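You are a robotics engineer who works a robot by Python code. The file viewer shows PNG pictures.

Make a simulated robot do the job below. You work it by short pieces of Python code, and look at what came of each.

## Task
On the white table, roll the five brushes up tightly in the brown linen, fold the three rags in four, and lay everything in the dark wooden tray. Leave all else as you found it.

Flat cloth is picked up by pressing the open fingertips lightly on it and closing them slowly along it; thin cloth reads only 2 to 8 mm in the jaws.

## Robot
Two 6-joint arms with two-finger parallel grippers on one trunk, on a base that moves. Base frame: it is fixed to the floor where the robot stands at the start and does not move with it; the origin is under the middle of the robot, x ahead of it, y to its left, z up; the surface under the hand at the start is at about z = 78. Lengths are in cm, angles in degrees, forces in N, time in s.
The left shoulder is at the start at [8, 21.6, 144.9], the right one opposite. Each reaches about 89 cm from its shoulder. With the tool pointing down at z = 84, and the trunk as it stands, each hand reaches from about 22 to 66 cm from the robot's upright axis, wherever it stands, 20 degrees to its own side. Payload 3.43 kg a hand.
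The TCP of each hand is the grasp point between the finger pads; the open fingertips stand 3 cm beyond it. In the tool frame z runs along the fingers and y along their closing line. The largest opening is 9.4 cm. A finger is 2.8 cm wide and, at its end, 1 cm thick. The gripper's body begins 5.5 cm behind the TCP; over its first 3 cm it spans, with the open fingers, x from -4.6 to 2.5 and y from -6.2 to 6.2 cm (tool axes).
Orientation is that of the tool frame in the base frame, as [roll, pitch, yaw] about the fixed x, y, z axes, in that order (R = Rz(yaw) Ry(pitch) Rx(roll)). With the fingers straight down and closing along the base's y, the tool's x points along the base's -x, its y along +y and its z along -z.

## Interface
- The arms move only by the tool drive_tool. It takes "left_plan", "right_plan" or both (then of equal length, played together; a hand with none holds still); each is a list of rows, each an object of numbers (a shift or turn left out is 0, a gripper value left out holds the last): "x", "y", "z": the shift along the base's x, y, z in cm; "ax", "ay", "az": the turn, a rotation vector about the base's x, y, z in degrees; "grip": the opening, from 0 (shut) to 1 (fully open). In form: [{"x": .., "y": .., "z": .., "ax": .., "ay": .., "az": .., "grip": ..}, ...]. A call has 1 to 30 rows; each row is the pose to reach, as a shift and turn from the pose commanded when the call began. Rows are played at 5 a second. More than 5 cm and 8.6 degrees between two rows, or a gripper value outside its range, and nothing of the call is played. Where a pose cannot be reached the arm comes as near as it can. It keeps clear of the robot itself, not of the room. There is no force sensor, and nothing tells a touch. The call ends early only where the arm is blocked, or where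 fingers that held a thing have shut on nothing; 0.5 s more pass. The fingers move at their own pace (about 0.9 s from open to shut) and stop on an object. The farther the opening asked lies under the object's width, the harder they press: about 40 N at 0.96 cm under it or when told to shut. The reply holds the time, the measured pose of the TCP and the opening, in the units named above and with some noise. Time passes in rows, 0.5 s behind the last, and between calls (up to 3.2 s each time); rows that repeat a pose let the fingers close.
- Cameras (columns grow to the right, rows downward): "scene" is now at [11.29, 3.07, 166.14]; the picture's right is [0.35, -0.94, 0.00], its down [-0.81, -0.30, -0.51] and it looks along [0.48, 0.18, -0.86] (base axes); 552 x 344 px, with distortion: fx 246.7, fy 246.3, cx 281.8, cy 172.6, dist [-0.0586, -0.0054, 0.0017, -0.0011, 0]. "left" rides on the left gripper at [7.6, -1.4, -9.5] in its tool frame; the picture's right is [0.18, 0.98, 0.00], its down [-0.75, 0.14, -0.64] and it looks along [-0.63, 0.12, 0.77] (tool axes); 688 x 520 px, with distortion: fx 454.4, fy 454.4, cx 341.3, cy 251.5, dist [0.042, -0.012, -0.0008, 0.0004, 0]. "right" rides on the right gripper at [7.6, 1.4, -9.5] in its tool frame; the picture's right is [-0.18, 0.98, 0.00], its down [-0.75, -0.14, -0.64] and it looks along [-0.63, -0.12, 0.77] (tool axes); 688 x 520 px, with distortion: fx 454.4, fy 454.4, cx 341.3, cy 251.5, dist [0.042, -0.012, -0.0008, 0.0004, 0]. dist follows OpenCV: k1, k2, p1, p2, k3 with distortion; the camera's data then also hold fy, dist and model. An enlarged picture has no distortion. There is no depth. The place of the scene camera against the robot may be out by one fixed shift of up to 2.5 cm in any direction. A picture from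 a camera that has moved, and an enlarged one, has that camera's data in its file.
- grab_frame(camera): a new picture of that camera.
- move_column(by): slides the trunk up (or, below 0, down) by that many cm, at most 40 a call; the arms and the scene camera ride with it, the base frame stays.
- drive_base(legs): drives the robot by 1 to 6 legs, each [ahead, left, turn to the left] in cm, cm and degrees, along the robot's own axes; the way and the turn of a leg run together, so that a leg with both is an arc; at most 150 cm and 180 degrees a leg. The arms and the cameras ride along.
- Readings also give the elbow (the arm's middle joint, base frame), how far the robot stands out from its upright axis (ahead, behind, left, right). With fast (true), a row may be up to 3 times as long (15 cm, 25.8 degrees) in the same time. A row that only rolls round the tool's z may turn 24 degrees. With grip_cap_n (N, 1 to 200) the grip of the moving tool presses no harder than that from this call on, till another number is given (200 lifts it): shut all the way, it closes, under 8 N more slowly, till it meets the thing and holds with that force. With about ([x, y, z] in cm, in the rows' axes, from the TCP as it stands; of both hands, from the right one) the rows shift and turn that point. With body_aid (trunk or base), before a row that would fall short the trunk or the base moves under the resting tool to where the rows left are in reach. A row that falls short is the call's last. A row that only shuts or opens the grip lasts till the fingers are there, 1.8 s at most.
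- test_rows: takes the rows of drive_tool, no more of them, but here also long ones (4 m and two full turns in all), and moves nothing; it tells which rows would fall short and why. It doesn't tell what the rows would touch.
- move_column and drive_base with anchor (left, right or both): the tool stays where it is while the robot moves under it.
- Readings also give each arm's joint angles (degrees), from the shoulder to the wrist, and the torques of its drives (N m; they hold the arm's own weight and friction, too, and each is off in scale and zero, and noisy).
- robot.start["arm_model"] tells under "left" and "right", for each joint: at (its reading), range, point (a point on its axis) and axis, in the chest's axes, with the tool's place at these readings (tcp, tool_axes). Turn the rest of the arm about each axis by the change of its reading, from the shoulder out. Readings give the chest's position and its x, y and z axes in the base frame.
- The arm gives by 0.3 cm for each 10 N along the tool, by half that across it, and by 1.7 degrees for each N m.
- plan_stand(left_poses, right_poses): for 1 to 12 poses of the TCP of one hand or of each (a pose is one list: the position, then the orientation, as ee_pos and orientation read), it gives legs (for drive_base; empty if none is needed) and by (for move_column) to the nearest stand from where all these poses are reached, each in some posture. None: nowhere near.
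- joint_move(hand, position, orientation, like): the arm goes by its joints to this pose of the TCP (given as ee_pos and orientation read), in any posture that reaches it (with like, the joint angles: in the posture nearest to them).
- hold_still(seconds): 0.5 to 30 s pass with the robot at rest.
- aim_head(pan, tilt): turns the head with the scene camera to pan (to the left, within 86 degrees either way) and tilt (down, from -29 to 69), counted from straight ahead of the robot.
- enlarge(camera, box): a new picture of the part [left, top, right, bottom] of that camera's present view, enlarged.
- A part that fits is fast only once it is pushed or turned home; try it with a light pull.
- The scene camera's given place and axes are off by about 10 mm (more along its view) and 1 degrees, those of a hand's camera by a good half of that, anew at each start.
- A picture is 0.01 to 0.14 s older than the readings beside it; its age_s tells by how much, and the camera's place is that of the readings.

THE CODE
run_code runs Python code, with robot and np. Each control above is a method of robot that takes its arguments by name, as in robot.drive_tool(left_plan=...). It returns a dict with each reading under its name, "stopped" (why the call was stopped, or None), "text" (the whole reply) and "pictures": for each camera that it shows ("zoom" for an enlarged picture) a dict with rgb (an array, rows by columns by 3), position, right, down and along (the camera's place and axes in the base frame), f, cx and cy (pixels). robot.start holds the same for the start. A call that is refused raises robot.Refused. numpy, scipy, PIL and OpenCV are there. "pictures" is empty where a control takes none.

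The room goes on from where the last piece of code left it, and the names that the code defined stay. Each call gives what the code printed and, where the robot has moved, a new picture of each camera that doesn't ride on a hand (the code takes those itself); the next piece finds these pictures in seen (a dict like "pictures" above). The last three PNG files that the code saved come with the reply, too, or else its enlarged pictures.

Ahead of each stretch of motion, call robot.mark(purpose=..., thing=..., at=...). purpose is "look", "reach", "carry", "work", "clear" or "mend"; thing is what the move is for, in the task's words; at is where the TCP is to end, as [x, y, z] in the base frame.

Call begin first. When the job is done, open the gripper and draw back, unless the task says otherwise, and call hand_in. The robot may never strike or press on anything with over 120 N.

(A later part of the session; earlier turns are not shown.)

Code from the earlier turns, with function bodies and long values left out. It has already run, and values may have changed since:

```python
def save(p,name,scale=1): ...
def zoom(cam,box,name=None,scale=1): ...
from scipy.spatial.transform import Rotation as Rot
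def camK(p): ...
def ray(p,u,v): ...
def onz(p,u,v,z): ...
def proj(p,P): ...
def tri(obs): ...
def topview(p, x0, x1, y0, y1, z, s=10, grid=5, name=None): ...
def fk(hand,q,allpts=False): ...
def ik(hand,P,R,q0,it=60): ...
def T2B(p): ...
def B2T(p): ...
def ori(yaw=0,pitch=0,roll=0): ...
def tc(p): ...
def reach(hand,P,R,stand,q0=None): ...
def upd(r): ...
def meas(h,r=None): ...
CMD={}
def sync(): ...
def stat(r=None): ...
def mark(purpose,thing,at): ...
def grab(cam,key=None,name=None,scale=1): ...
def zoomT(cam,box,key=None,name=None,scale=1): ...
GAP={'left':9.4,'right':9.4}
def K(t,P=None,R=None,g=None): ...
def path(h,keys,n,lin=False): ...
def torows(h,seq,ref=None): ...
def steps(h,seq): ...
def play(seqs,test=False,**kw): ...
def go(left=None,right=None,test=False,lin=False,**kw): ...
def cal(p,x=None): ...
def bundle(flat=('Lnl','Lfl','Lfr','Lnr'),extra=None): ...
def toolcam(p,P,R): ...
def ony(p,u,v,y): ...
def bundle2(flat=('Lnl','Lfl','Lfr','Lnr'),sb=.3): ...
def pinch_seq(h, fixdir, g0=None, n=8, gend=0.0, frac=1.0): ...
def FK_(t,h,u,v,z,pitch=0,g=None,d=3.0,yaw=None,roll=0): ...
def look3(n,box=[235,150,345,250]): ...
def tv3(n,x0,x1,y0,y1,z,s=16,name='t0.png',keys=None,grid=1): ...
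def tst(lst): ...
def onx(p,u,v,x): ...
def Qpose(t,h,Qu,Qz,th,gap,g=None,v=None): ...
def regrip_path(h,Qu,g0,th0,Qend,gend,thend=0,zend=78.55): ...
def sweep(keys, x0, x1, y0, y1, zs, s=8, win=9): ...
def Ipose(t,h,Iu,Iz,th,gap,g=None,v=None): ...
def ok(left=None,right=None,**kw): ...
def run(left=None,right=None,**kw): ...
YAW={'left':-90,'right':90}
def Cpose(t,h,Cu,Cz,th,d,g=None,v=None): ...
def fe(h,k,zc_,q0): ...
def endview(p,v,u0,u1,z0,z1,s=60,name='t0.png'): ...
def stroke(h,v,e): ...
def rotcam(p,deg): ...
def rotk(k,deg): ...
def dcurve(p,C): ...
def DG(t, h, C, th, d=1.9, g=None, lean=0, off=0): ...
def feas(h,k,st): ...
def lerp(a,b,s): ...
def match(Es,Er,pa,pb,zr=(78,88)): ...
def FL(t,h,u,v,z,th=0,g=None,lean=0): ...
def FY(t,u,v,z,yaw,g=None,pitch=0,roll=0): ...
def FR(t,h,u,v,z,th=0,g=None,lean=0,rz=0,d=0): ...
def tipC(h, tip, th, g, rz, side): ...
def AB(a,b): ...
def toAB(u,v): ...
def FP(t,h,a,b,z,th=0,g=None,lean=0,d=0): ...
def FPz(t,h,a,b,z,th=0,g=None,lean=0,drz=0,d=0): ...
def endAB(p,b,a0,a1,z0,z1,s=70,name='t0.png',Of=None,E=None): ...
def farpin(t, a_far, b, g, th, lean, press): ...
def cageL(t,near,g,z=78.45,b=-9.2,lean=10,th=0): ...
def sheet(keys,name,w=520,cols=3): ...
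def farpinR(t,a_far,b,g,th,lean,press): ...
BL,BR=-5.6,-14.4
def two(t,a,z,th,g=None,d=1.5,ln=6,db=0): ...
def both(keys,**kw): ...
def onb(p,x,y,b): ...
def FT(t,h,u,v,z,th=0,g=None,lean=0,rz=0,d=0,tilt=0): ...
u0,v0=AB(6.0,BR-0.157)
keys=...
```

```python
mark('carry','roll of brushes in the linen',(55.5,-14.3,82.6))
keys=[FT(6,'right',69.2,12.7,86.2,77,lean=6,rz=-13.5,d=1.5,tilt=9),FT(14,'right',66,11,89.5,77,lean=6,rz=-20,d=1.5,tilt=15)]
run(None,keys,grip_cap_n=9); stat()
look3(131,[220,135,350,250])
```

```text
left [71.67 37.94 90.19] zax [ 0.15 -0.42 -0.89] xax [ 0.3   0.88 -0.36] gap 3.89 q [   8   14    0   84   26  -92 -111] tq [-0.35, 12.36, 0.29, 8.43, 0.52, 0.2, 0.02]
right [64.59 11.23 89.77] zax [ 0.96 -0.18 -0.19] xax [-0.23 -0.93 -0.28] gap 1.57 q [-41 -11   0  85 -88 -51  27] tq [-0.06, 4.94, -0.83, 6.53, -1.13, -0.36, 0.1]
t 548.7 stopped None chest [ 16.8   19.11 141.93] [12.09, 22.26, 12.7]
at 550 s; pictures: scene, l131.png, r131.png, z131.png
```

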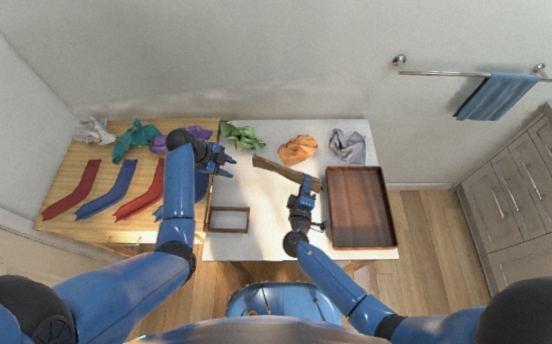

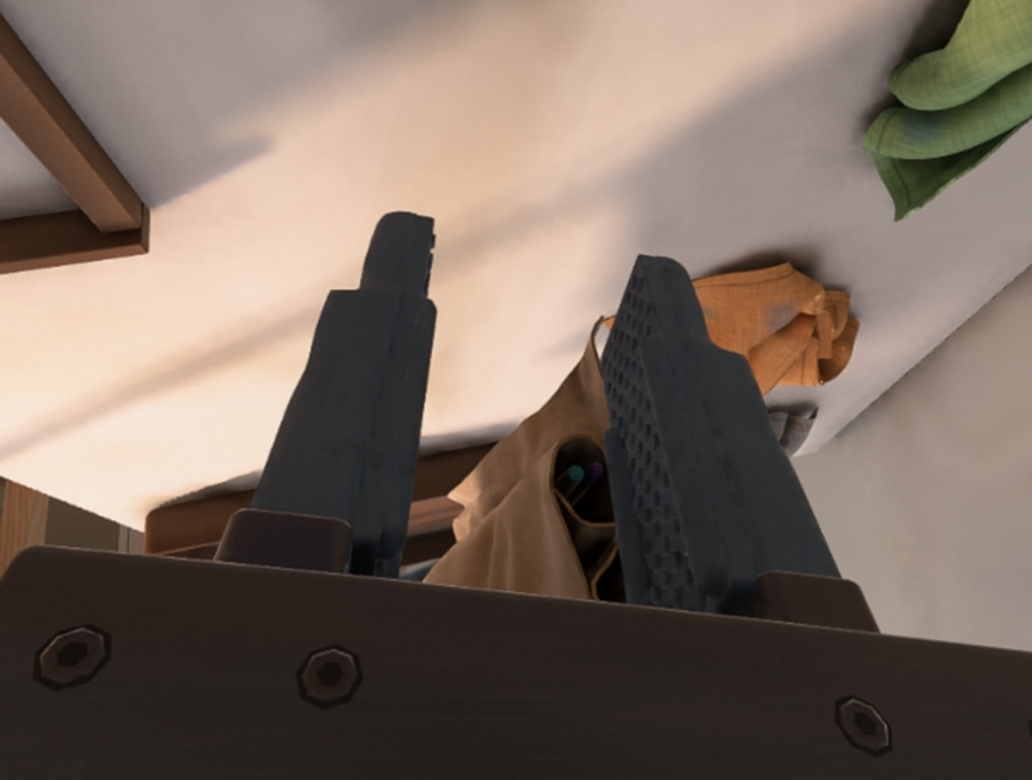

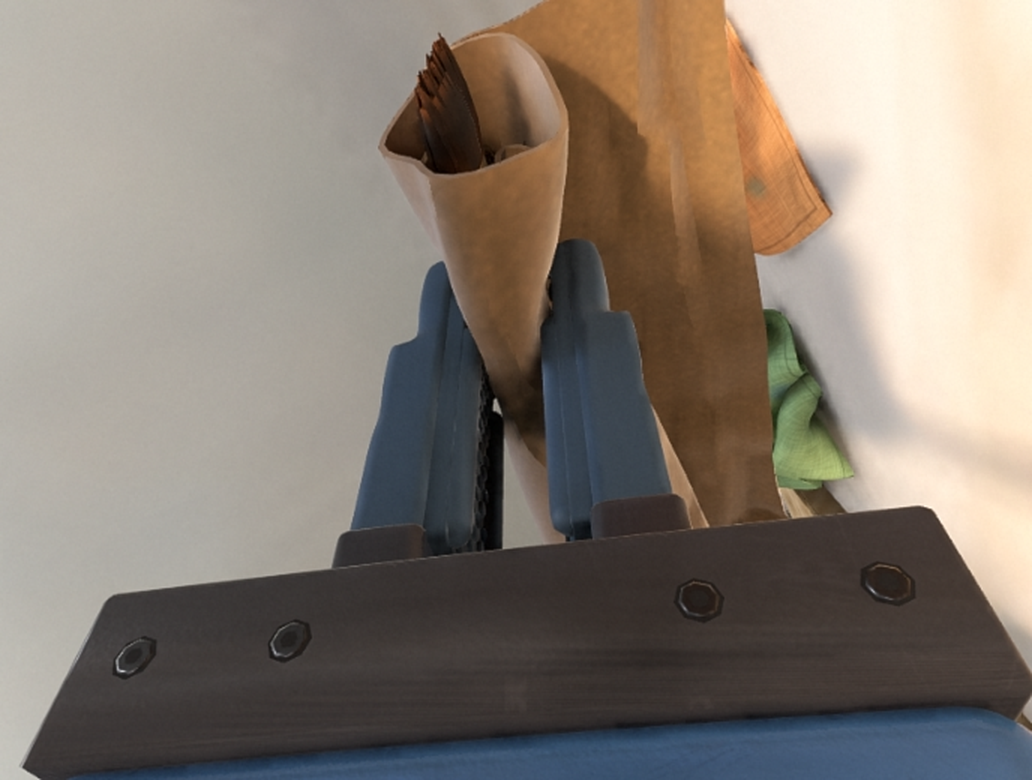

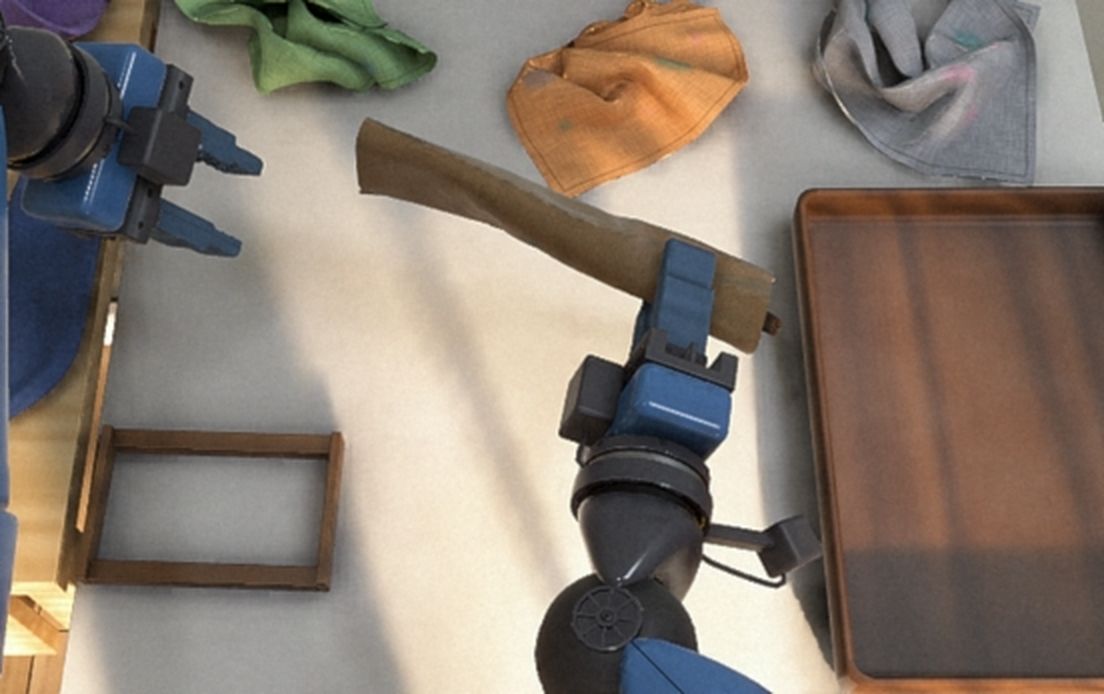

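```python
l=cal('l131'); z=cal('z131')
print(tri([(l,605/1.5,530/1.5),(z,362/2,158/2)]))
print('tail corner on v=29..31:')
c,w=ray(l,603/1.5,318/1.5)
for vv in [27,28,29,30]: print(c+w*(vv-c[1])/w[1])
c,w=ray(l,575/1.5,472/1.5)
for vv in [27,28,29,30]: print('handle',c+w*(vv-c[1])/w[1])
p=zoomT('scene',[315,158,405,258],'tray131','tray131.png',1.5)
topview(cal(p),42,82,-24,8,81.0,s=25,grid=2,name='traytop.png');
```

```text
(array([73.4 , 28.81, 90.91]), [0.16, 0.16])
tail corner on v=29..31:
[75.57 27.   83.2 ]
[75.35 28.   83.74]
[75.13 29.   84.27]
[74.91 30.   84.81]
handle [73.29 27.   88.63]
handle [73.18 28.   88.91]
handle [73.06 29.   89.2 ]
handle [72.95 30.   89.48]
at 550 s; pictures: tray131.png, traytop.png
```

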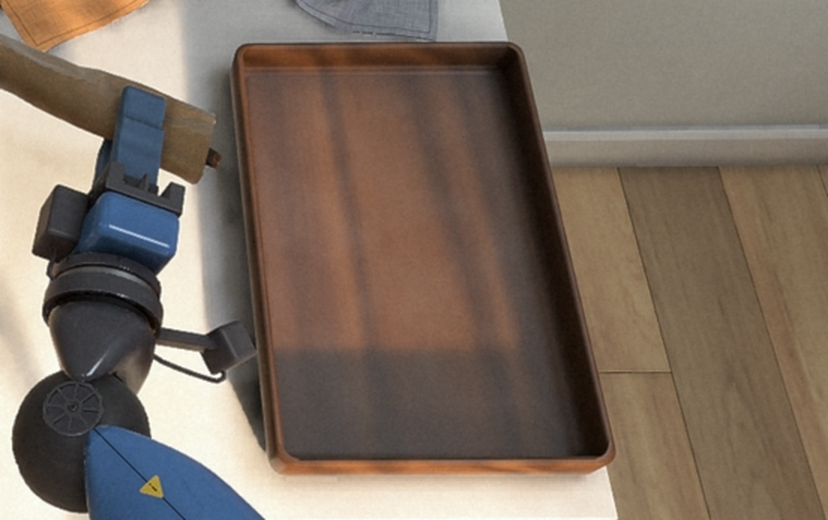

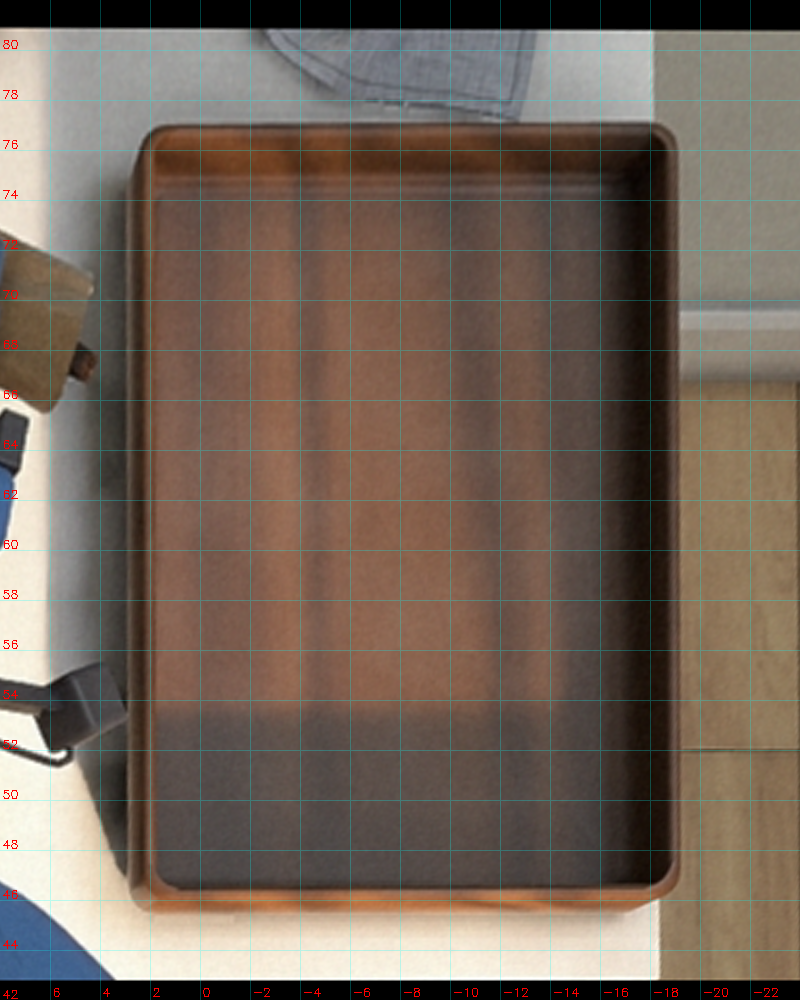

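```python
zoomT('scene',[272,126,324,170],'or0','or0.png',1.6)
zoomT('scene',[320,120,372,168],'gr0','gr0.png',1.6)
zoomT('scene',[214,114,272,156],'gn0','gn0.png',1.6)
```

```text
at 550 s; pictures: or0.png, gr0.png, gn0.png
```

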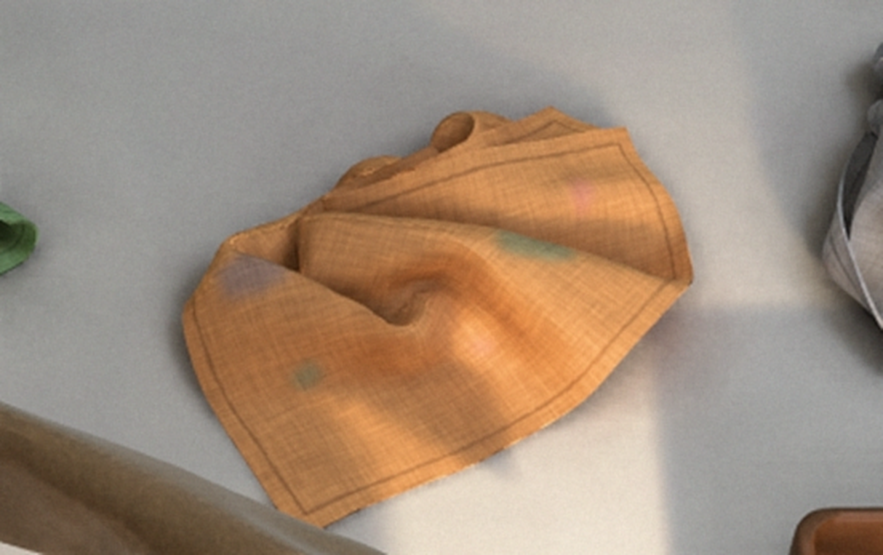

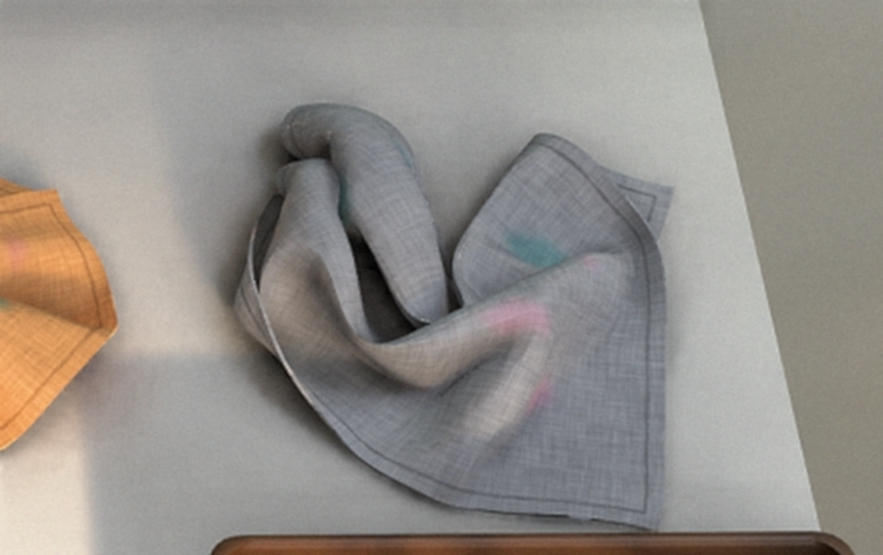

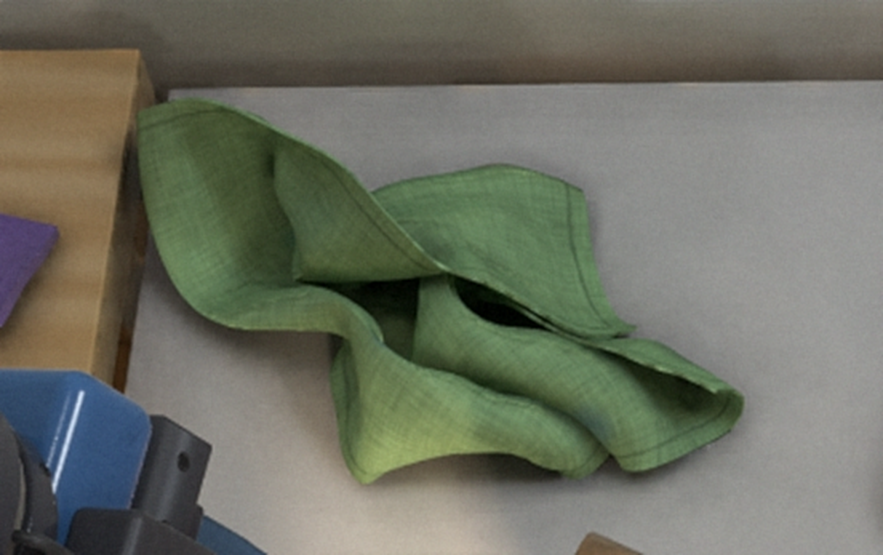

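```python
keys=[FT(9,'right',59,2.5,89.5,77,lean=6,rz=-54,d=1.5,tilt=13),FT(17,'right',55.3,-8,88.6,77,lean=6,rz=-87.4,d=1.5,tilt=11),FT(20,'right',55.2,-8.6,87.0,77,lean=6,rz=-87.4,d=1.5,tilt=11)]
run(None,keys,grip_cap_n=9); stat()
grab('right','r132','r132.png',1.5); zoomT('scene',[300,155,410,262],'z132','z132.png',2); zoomT('left',[150,230,400,400],'l132','l132.png',1.3)
```

```text
left [71.68 37.93 90.18] zax [ 0.15 -0.42 -0.89] xax [ 0.3   0.88 -0.36] gap 3.89 q [   8   14    0   84   26  -92 -111] tq [-0.38, 12.09, 0.3, 8.64, 0.55, 0.17, -0.03]
right [54.96 -7.18 87.31] zax [ 0.19 -0.96 -0.2 ] xax [-0.97 -0.15 -0.21] gap 1.57 q [ -30   -4    0   74  -72 -103   36] tq [0.62, 5.56, -0.87, 5.58, -1.19, -0.49, 0.01]
t 554.0 stopped None chest [ 16.83  19.11 141.93] [12.09, 22.26, 12.7]
at 555 s; pictures: scene, r132.png, z132.png, l132.png
```

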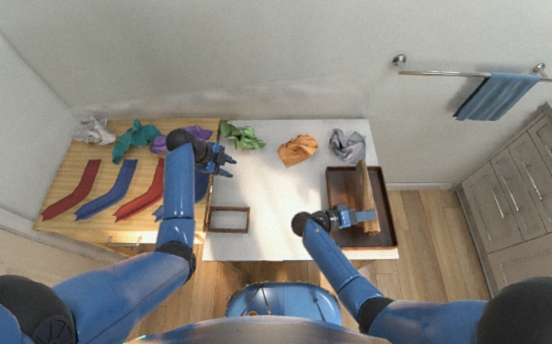

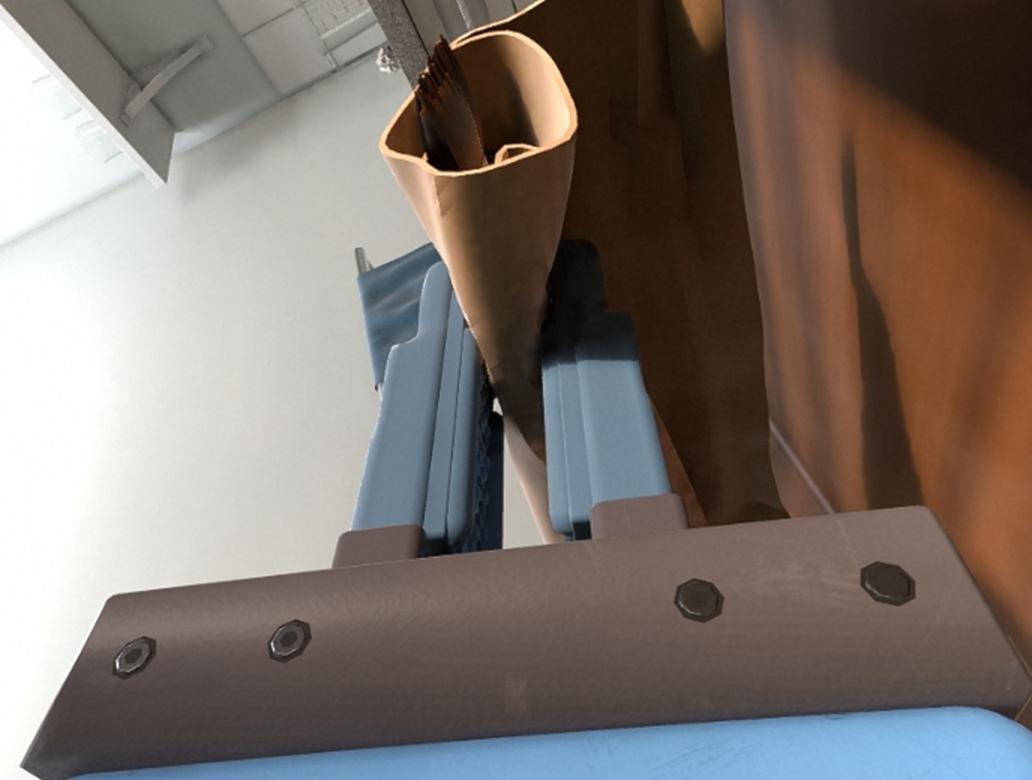

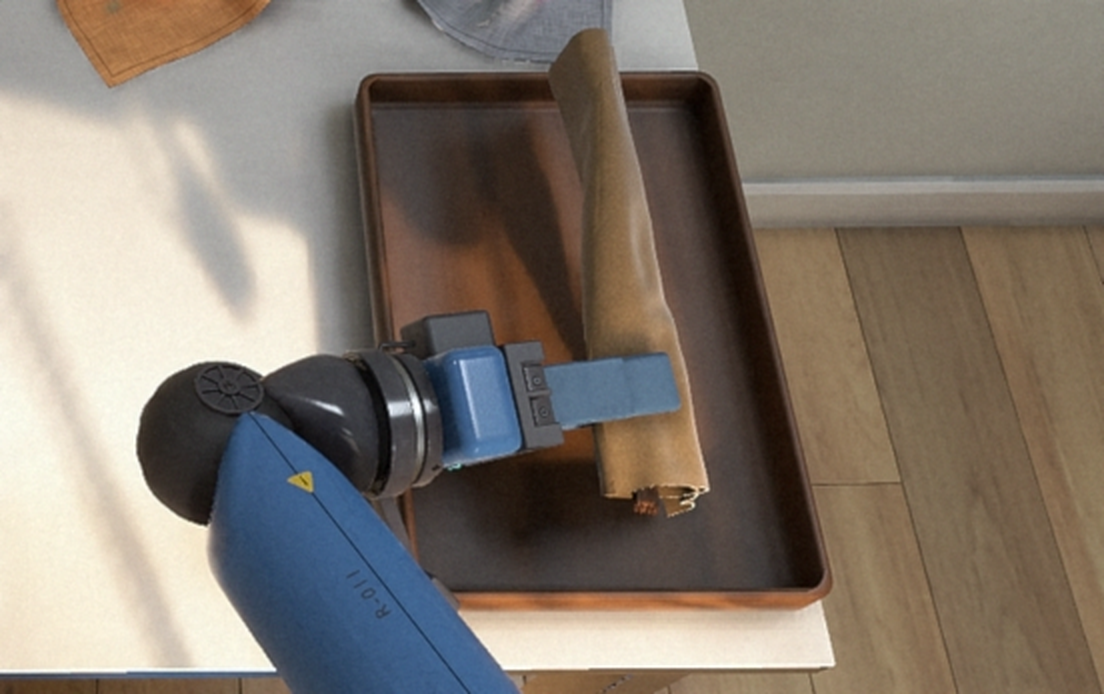

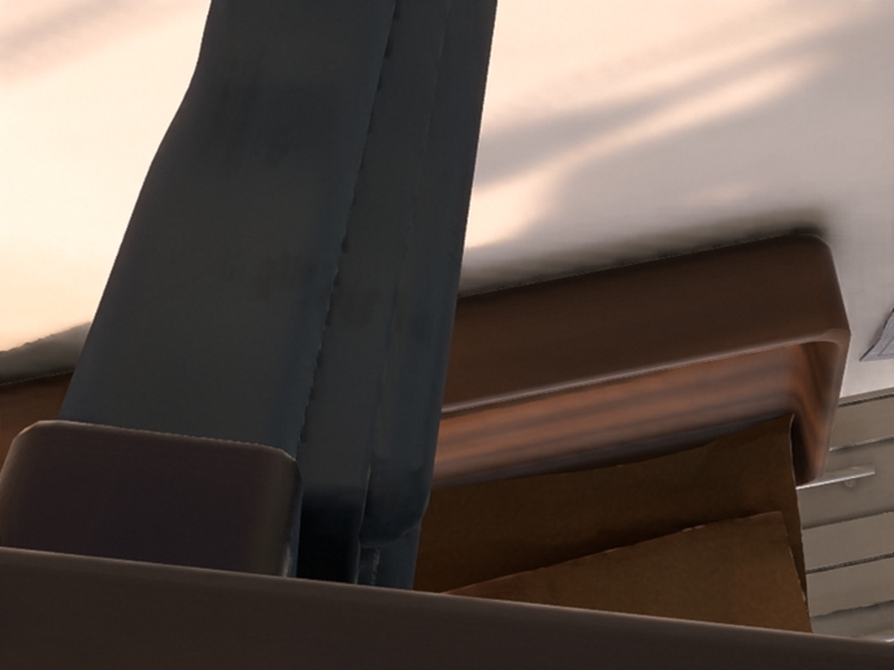

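```python
l=cal('l132'); z=cal('z132'); r=cal('r132')
s=1.3
b=onz(l,740/s,243/s,78.0); print('wall bottom',b, onz(l,500/s,290/s,78))
for px in [(740,352),(500,400)]:
    c,w=ray(l,px[0]/s,px[1]/s); print('rim outer',c+w*(b[1]-c[1])/w[1], c+w*(2.2-c[1])/w[1])
print('far left rim corner',tri([(l,843/s,338/s),(z,364/2,78/2)]))
print('far right rim corner',tri([(l,822/s,478/s),(z,712/2,76/2)]))
for nm,px in [('tail',(793,416)),('rollbottom',(780,512))]:
    c,w=ray(l,px[0]/s,px[1]/s); print(nm,[c+w*(vv-c[1])/w[1] for vv in (-8,-10,-11)])
for px in [(550,65),(605,30)]: print('far end',onz(z,px[0]/2,px[1]/2,88.0))
for px in [(603,495),(708,490),(648,513)]: print('near end',onz(z,px[0]/2,px[1]/2,86.5))
# floor: far wall foot line seen from the right hand and from the head
for zf in [78.3,78.6,79,79.4]:
    print(zf,onz(r,772/1.5,425/1.5,zf),onz(r,828/1.5,508/1.5,zf),onz(z,400/2,107/2,zf),onz(z,650/2,103/2,zf))
```

```text
wall bottom [73.98  1.6  78.  ] [66.55  1.51 78.  ]
rim outer [73.3   1.6  81.36] [73.26  2.2  81.53]
rim outer [66.08  1.6  81.4 ] [66.14  2.2  81.56]
far left rim corner (array([76.29,  2.12, 81.67]), [0.03, 0.03])
far right rim corner (array([ 76.54, -18.76,  81.39]), [0.05, 0.05])
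tail [array([75.15, -8.  , 81.24]), array([ 75.31, -10.  ,  80.76]), array([ 75.38, -11.  ,  80.52])]
rollbottom [array([74.01, -8.  , 84.4 ]), array([ 74.12, -10.  ,  84.04]), array([ 74.18, -11.  ,  83.85])]
far end [73.35 -6.92 88.  ]
far end [ 75.62 -10.31  88.  ]
near end [49.85 -6.47 86.5 ]
near end [ 50.09 -11.62  86.5 ]
near end [48.97 -8.5  86.5 ]
78.3 [ 77.11 -16.9   78.3 ] [ 77.46 -11.91  78.3 ] [76.15 -0.6  78.3 ] [ 76.38 -15.99  78.3 ]
78.6 [ 75.88 -16.2   78.6 ] [ 76.22 -11.4   78.6 ] [75.98 -0.53 78.6 ] [ 76.21 -15.87  78.6 ]
79 [ 74.25 -15.27  79.  ] [ 74.57 -10.72  79.  ] [75.75 -0.44 79.  ] [ 75.99 -15.7   79.  ]
79.4 [ 72.62 -14.34  79.4 ] [ 72.92 -10.04  79.4 ] [75.53 -0.34 79.4 ] [ 75.76 -15.54  79.4 ]
at 555 s; pictures: none, as the robot has not moved
```

```python
U=54.3; RZ=-87.6
keys=[FT(4,'right',U,-8.9,85.8,68,lean=6,rz=RZ,d=1.5,tilt=11),
FT(6,'right',U,-9.5,84.9,66,lean=6,rz=RZ,d=1.5,tilt=11),
FT(9,'right',U,-11.0,83.9,65,lean=6,rz=RZ,d=1.5,tilt=11),
FT(12,'right',U,-12.9,82.6,63,lean=6,rz=RZ,d=1.5,tilt=10.5),
FT(15,'right',U,-14.6,81.7,61,lean=6,rz=RZ,d=1.5,tilt=10),
FT(17,'right',U,-15.3,81.45,60,lean=6,rz=RZ,d=1.5,tilt=9)]
run(None,keys,grip_cap_n=9); stat()
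grab('right','r133','r133.png',1.5); zoomT('scene',[335,160,405,255],'z133','z133.png',2)
```

```text
left [71.66 37.93 90.2 ] zax [ 0.15 -0.42 -0.89] xax [ 0.3   0.88 -0.36] gap 3.89 q [   8   14    0   84   26  -92 -111] tq [-0.21, 12.06, 0.26, 8.36, 0.5, 0.15, 0.05]
right [ 53.96 -14.02  82.15] zax [ 0.22 -0.85 -0.47] xax [-0.97 -0.14 -0.21] gap 1.57 q [-14 -11   0  82 -63 -80  30] tq [-0.04, 2.97, -0.92, 5.89, -1.1, -0.47, 0.01]
t 558.8 stopped None chest [ 16.79  19.1  141.93] [12.09, 22.26, 12.7]
at 559 s; pictures: scene, r133.png, z133.png
```

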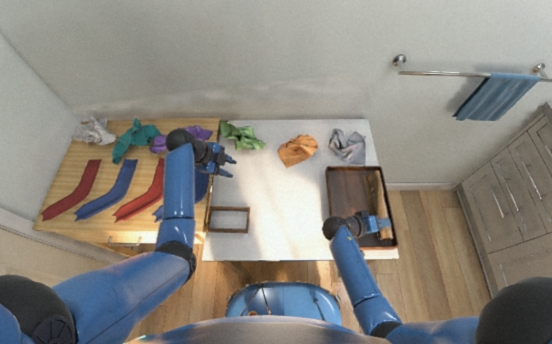

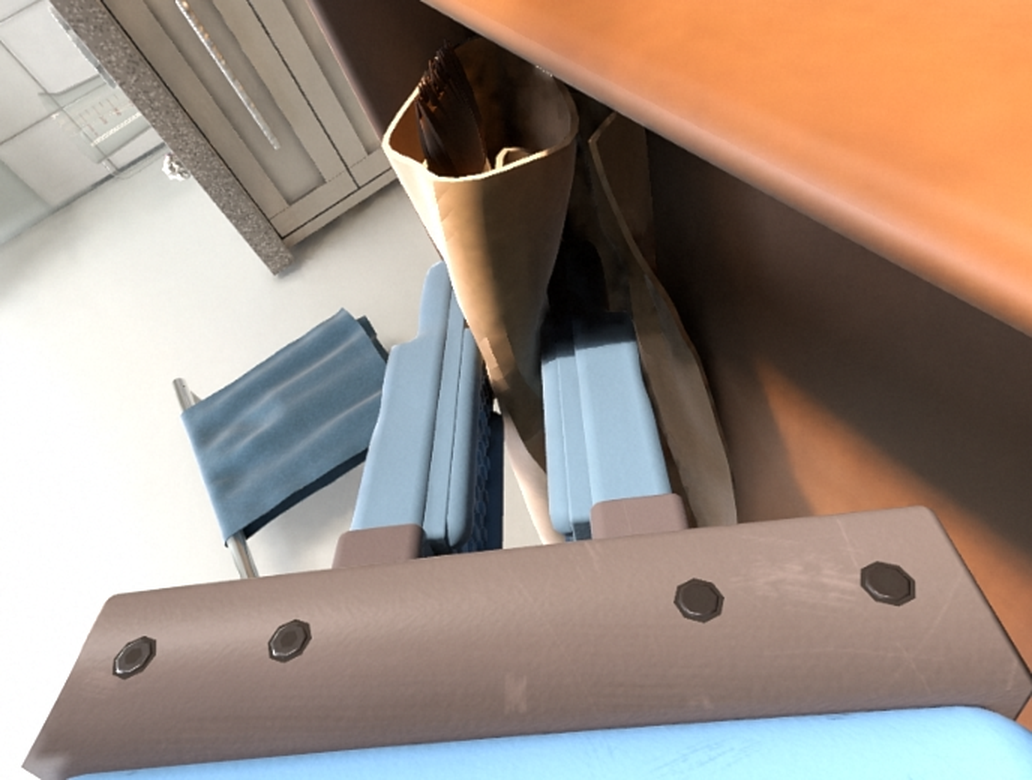

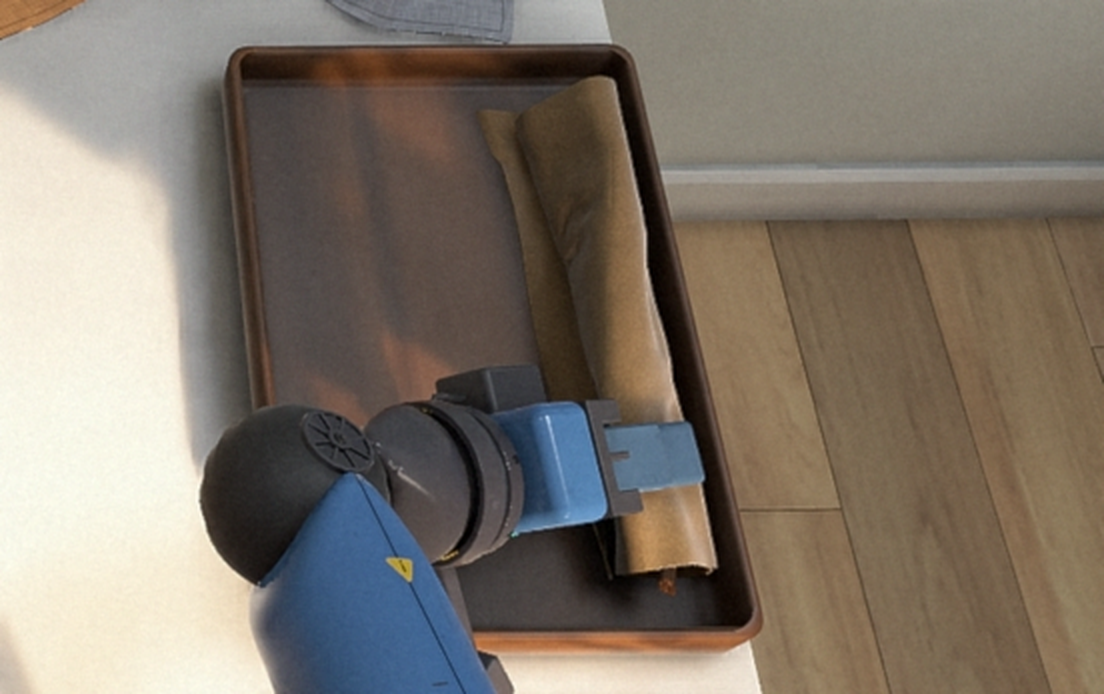

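```python
P,R=CMD['right']; y=R[:,1]; zf=R[:,2]; up=y if y[2]>0 else -y
GAP['right']=1.57
mark('clear','roll of brushes in the linen',P+up*0.7-zf*7)
keys=[K(3,P+up*0.3,R,2.2),K(6,P+up*0.65,R,2.9),K(12,P+up*0.5-zf*3.2,R,2.9),K(16,P+up*1.2-zf*7,R,3.4)]
run(None,keys,lin=True,grip_cap_n=9); stat()
grab('right','r134','r134.png',1.5); zoomT('scene',[335,160,405,255],'z134','z134.png',2)
```

```text
left [71.66 37.95 90.19] zax [ 0.15 -0.42 -0.89] xax [ 0.3   0.88 -0.36] gap 3.89 q [   8   14    0   84   26  -92 -111] tq [-0.4, 12.27, 0.36, 8.53, 0.51, 0.19, 0.02]
right [52.34 -8.69 86.49] zax [ 0.22 -0.85 -0.47] xax [-0.97 -0.13 -0.21] gap 3.38 q [-26 -13   0  92 -60 -95  29] tq [0.88, 3.35, -0.88, 5.35, -1.06, -0.27, 0.01]
t 562.7 stopped None chest [ 16.8   19.12 141.93] [12.09, 22.26, 12.7]
at 563 s; pictures: scene, r134.png, z134.png
```

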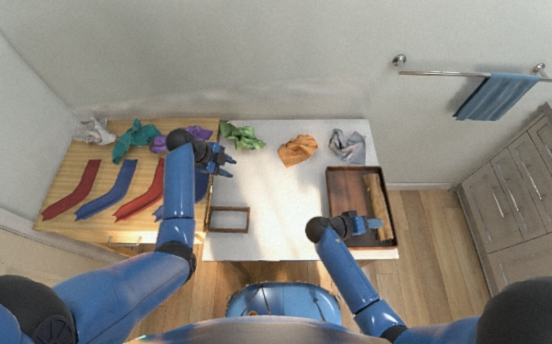

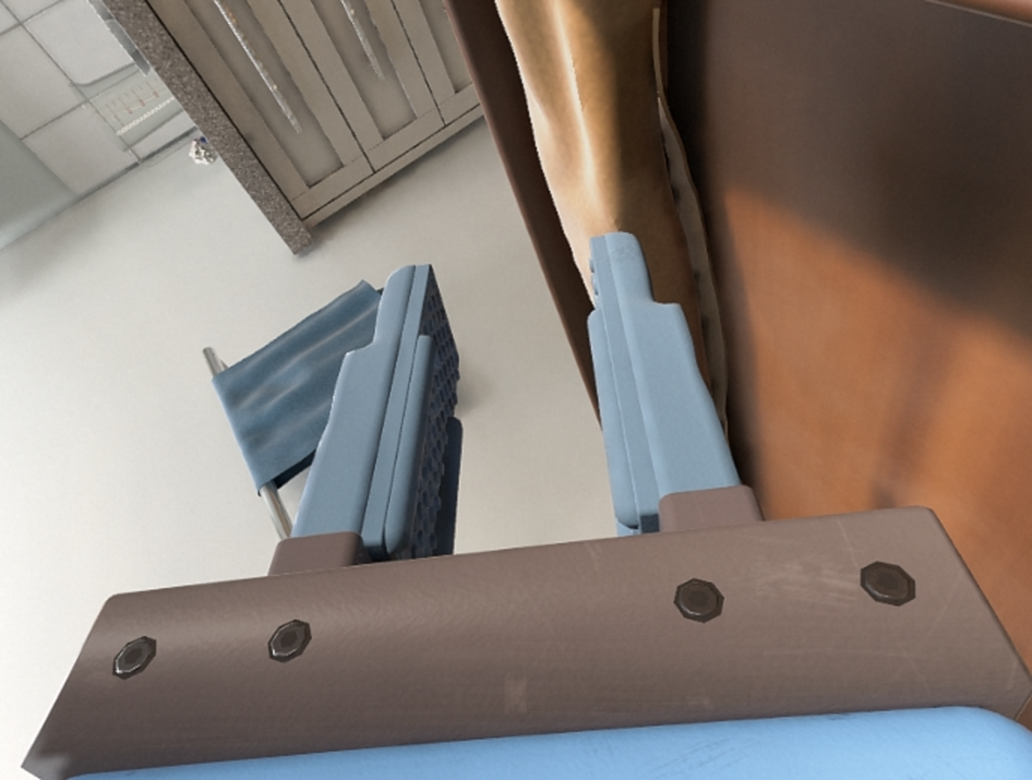

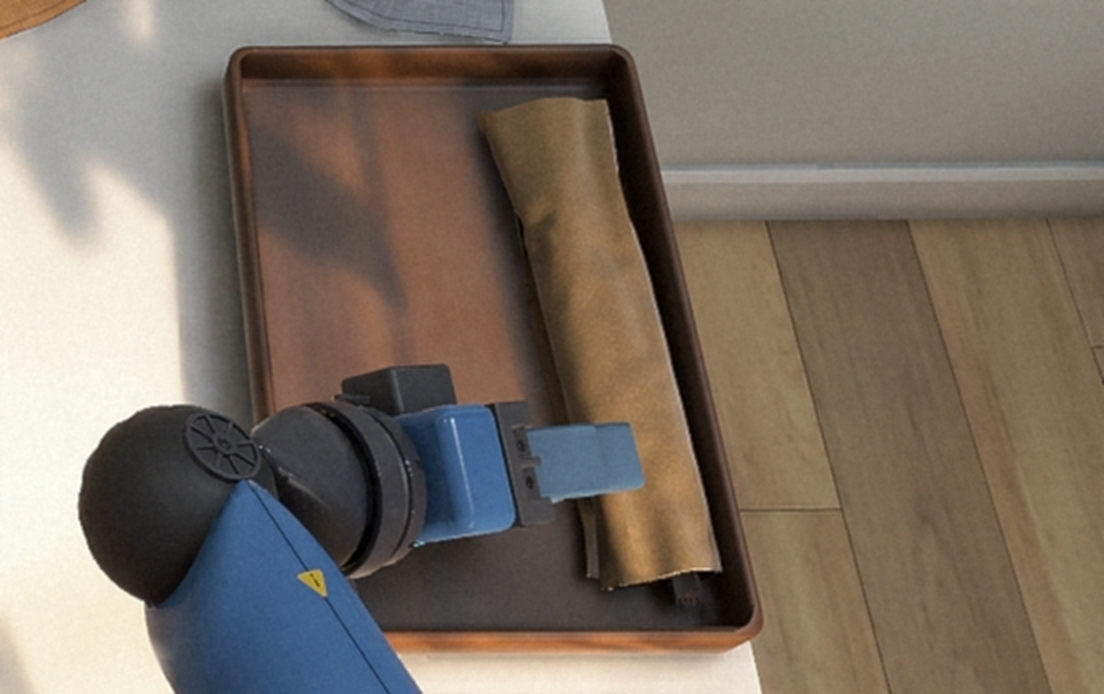

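```python
topview(cal('z134'),44,80,-22,4,79.6,s=26,grid=2,name='rolltop.png');
zoomT('scene',[362,222,398,250],'e134','e134.png',1.8)
zoomT('scene',[356,166,392,200],'f134','f134.png',1.8)
```

```text
at 563 s; pictures: rolltop.png, e134.png, f134.png
```

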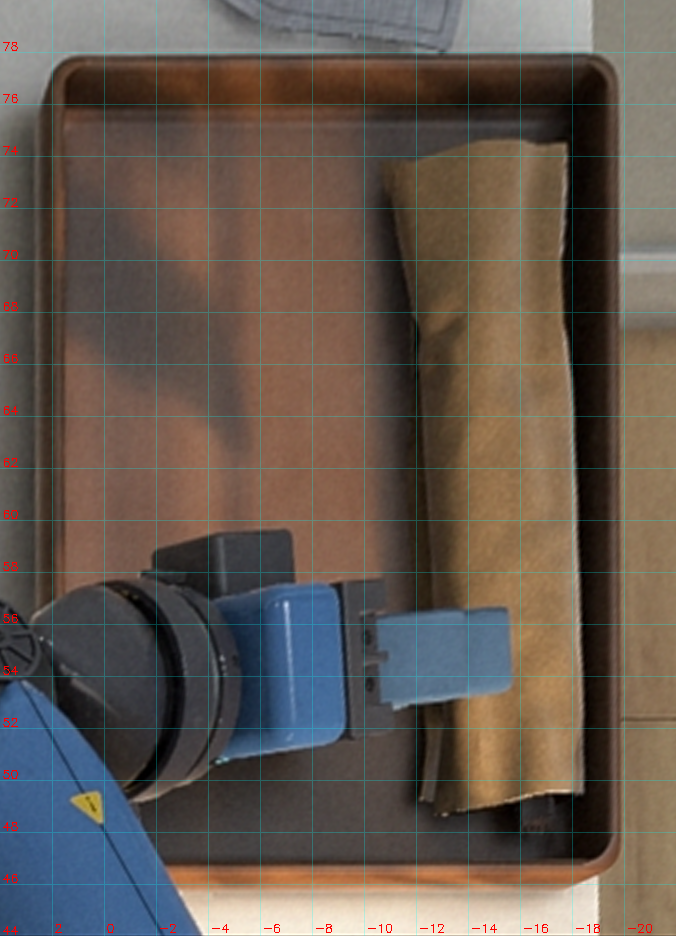

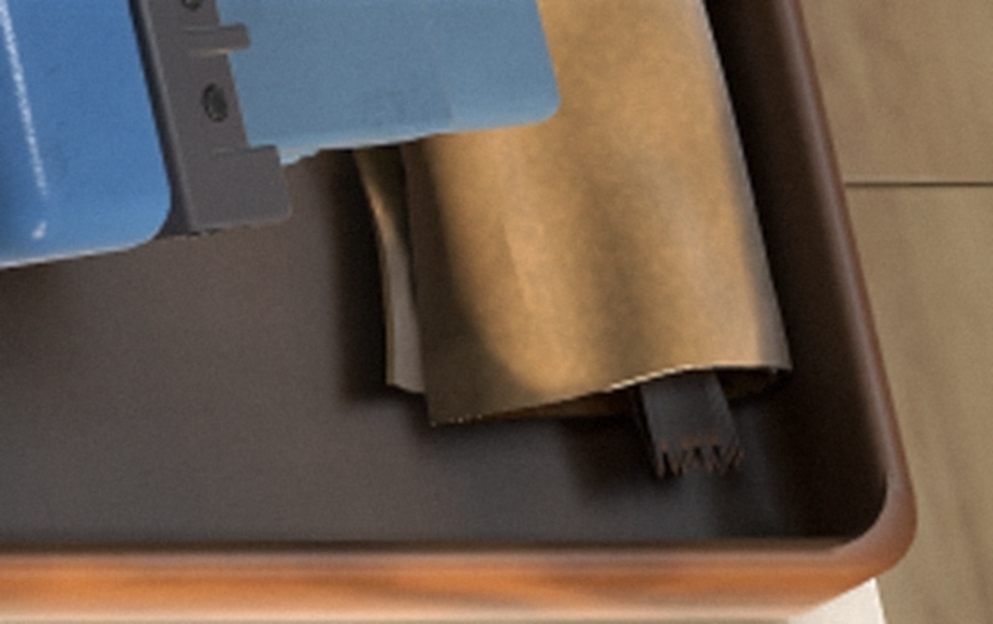

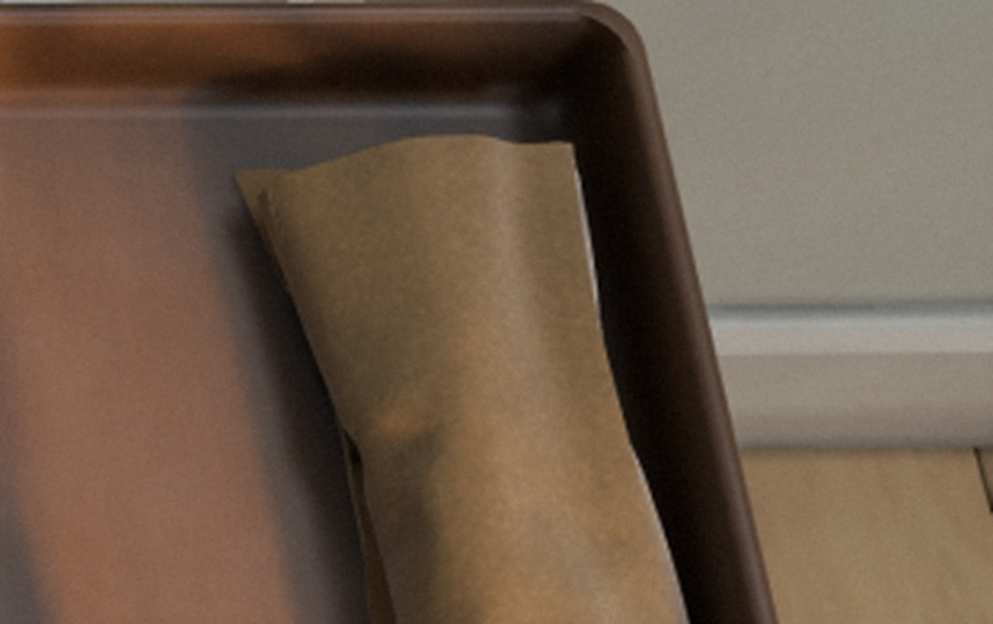

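```python
zoomT('left',[395,150,595,290],'lo135','lo135.png',1.5)
zoomT('scene',[272,126,324,170],'or1','or1.png',1.6)
o=cal('or1')
for nm,px,zz in [('A',(320,533),78.2),('B',(625,127),79),('B',(625,127),80.5),('bend',(690,283),80),('C',(552,108),78.3),('e',(570,413),78.5)]:
    print(nm,onz(o,px[0]/1.6,px[1]/1.6,zz))
g=cal('gr0')
for nm,px,zz in [('A',(658,530),78.2),('B',(672,188),78.2)]: print('grey',nm,onz(g,px[0]/1.6,px[1]/1.6,zz))
g=cal('gn0')
for nm,px,zz in [('A',(140,110),81),('B',(635,330),78.4),('C',(583,190),78.4),('D',(630,472),78.4),('E',(365,485),78.4)]: print('green',nm,onz(g,px[0]/1.6,px[1]/1.6,zz))
print(YAW)
for ch in [134,130,126]:
    print('chest',ch)
    for h,k in [('right',FR(0,'right',91,7,79,20,rz=30)),('right',FR(0,'right',91,7,79,15,rz=70)),('right',FR(0,'right',90,-15,78,15,rz=-80)),('left',FR(0,'left',78,17,78,0,rz=26)),('left',FR(0,'left',79,-12,78,10,rz=-60)),('left',FR(0,'left',92,30,78,20)),('left',FR(0,'left',60,28,107,30)),('right',FR(0,'right',60,4,107,30)),('left',FR(0,'left',50,28,79,0)),('right',FR(0,'right',50,4,79,0)),('right',FR(0,'right',54,0,80,0,rz=-90)),('right',FR(0,'right',54,0,80,0,rz=90))]:
        q,e=feas(h,k,(16.8,19.1,ch)); print(h,k['P'],np.round(q),round(e,2))
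```

```text
A [77.73 16.62 78.2 ]
B [92.94  6.24 79.  ]
B [91.79  6.46 80.5 ]
bend [85.92  4.67 80.  ]
C [94.29  8.56 78.3 ]
e [81.96  8.6  78.5 ]
grey A [ 78.74 -13.82  78.2 ]
grey B [ 93.49 -16.75  78.2 ]
green A [99.01 45.7  81.  ]
green B [91.99 29.42 78.4 ]
green C [97.74 31.43 78.4 ]
green D [86.46 29.31 78.4 ]
green E [86.   37.61 78.4 ]
{'left': -90, 'right': 90}
chest 134
right [90.11  6.49 81.82] [  -5.   50.    0.   25.   10.  -56. -119.] 0.0
right [90.73  6.27 81.9 ] [  -3.   55.    0.   17.   14.  -66. -161.] 3.56
right [ 89.87 -14.24  80.9 ] [  6.  50.   0.  27. -14. -70. -12.] 3.57
left [78. 17. 81.] [-24.  43.   0.  38.   0. -81. -40.] 0.0
Traceback (most recent call last):
  File "code223", line 14, in <module>
    q,e=feas(h,k,(16.8,19.1,ch)); print(h,k['P'],np.round(q),round(e,2))
                                                 ~~~~~~~~^^^
TypeError: loop of ufunc does not support argument 0 of type NoneType which has no callable rint method
at 563 s; pictures: lo135.png, or1.png
```

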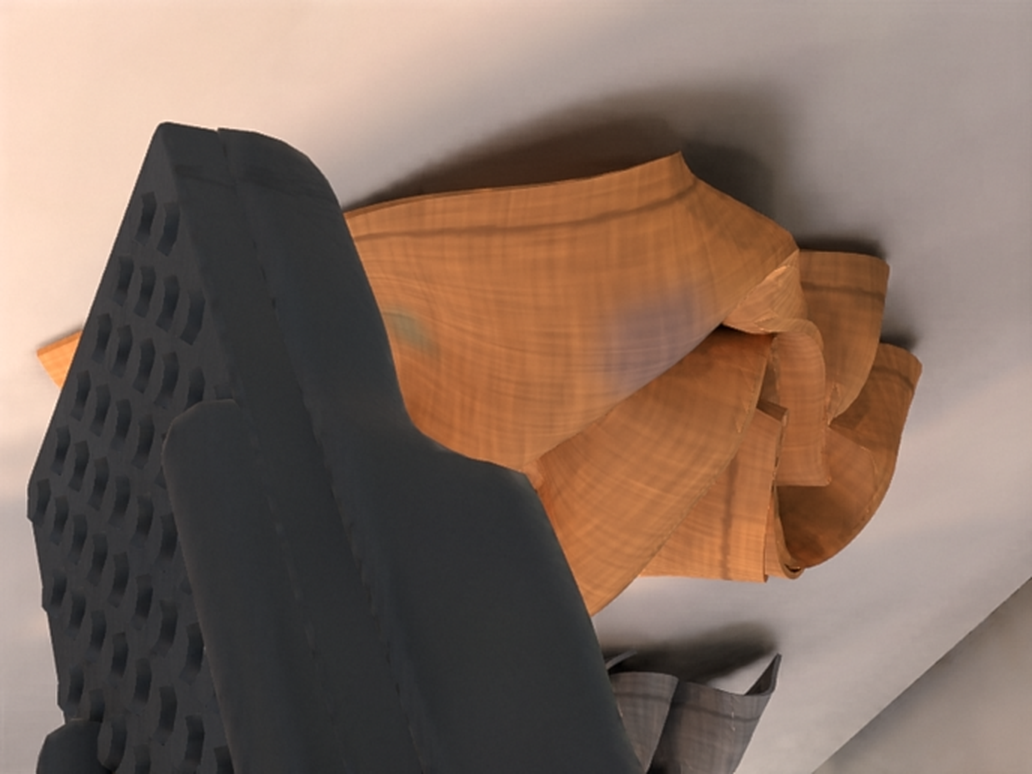

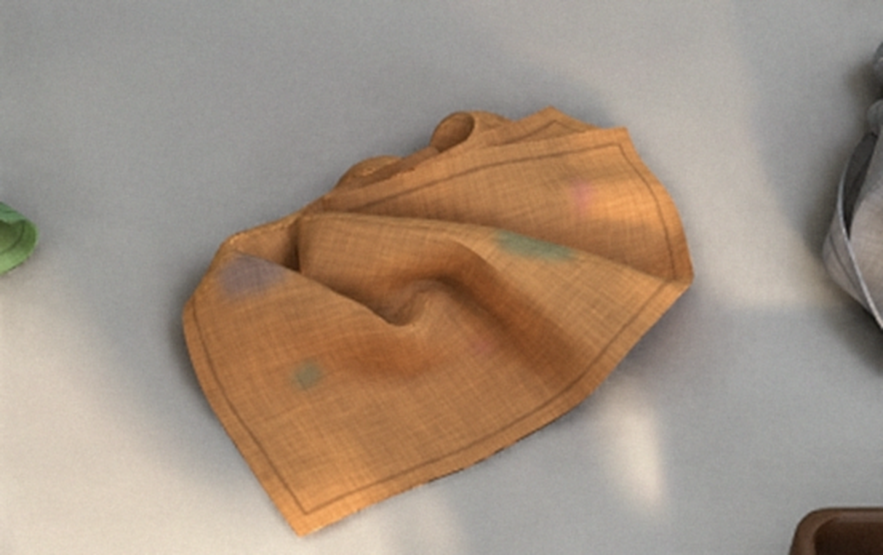

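```python
l=cal('lo135'); o=cal('or1')
print('A',tri([(l,38/1.5,350/1.5),(o,305/1.6,536/1.6)]))
print('B',tri([(l,765/1.5,582/1.5),(o,625/1.6,127/1.6)]))
print('C',tri([(l,803/1.5,572/1.5),(o,552/1.6,108/1.6)]))
print('leftbend',tri([(l,680/1.5,152/1.5),(o,182/1.6,315/1.6)]))
def feas2(h,k,ch,u=16.8,v=19.1):
    best=(np.zeros(7),99)
    seeds=[[-30,20,0,60,-10,-90,-40],[-40,-20,0,90,-60,-30,0],[-20,40,0,40,0,-80,90],[-20,40,0,40,0,-80,-120],[0,40,0,40,0,-80,0]]
    for q0 in seeds:
        q,e=reach(h,k['P'],k['R'],(u,v,ch),q0)
        if q is not None and e<best[1]: best=(q,e)
        if best[1]<0.02: break
    return np.round(best[0]).astype(int),round(best[1],2)
for ch in [130,124]:
    print('chest',ch)
    for h,k in [('right',FR(0,'right',92,6.5,79,20,rz=30)),('right',FR(0,'right',92,6.5,79,10,rz=0)),('right',FR(0,'right',92,6.5,79,15,rz=70)),('right',FR(0,'right',93,-16,78,15,rz=-80)),('left',FR(0,'left',78,17,78,0,rz=26)),('left',FR(0,'left',79,-13,78,10,rz=-60)),('left',FR(0,'left',92,30,78,20)),('left',FR(0,'left',60,28,105,30)),('right',FR(0,'right',60,4,105,30)),('left',FR(0,'left',50,28,79,0)),('right',FR(0,'right',50,4,79,0)),('right',FR(0,'right',54,0,80,0,rz=-90)),('right',FR(0,'right',54,0,80,0,rz=90))]:
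        print(h,k['P'],*feas2(h,k,ch))
```

```text
A (array([77.72, 17.09, 78.  ]), [0.02, 0.02])
B (array([92.25,  6.4 , 80.04]), [0.09, 0.09])
C (array([91.98,  8.85, 80.98]), [0.18, 0.18])
leftbend (array([85.87, 21.05, 78.78]), [0.25, 0.25])
chest 130
right [91.11  5.99 81.82] [  -5   48    0   36    9  -65 -118] 0.01
right [91.48  6.5  81.95] [ -8  54   0  26  -1 -69 -82] 1.1
right [91.73  5.77 81.9 ] [  -3   54    0   27   14  -73 -160] 2.32
right [ 92.87 -15.24  80.9 ] [  7  61   0  12 -15 -65 -12] 4.69
left [78. 17. 81.] [-24  41   0  50   0 -90 -40] 0.01
left [ 78.74 -12.55  80.95] [ -44   63    0   10    3  -61 -107] 9.07
left [90.97 30.   80.82] [-10  48   0  34  -4 -62 -79] 0.0
left [ 58.5  28.  107.6] [ -29   17    0  147  -21 -115  -80] 10.44
right [ 58.5   4.  107.6] [ -16   15    0  147  -11 -115  -85] 9.54
left [50. 28. 82.] [ -27  -10    0  122    0 -113  -63] 0.0
right [50.  4. 82.] [ -14  -13    0  126    0 -112  -76] 0.0
right [54.  0. 83.] [  -5   -8    0  122    0 -115    5] 0.0
right [54.  0. 83.] [  -5   -8    0  122    0 -115 -172] 1.1
chest 124
right [91.11  5.99 81.82] [  -5   46    0   51    9  -78 -116] 0.0
right [91.48  6.5  81.95] [ -8  56   0  32  -1 -78 -82] 0.0
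right [91.73  5.77 81.9 ] [  -3   60    0   24   14  -77 -159] 0.52
right [ 92.87 -15.24  80.9 ] [  6  58   0  27 -14 -78 -15] 2.58
left [78. 17. 81.] [ -24   41    0   61    0 -101  -40] 0.0
left [ 78.74 -12.55  80.95] [ -44   62    0   22    3  -73 -106] 7.05
left [90.97 30.   80.82] [-10  45   0  50  -4 -75 -79] 0.0
left [ 58.5  28.  107.6] [ -32   33    0  147  -35 -115  -94] 17.97
right [ 58.5   4.  107.6] [ -19   32    0  147  -22 -115  -95] 18.59
left [50. 28. 82.] [ -27   -6    0  131    0 -115  -63] 5.03
right [50.  4. 82.] [ -14   -9    0  134    0 -115  -76] 4.98
right [54.  0. 83.] [  -5   -3    0  130    0 -115    5] 6.2
right [54.  0. 83.] [  -5   -3    0  130    0 -115 -172] 6.3
at 563 s; pictures: none, as the robot has not moved
```

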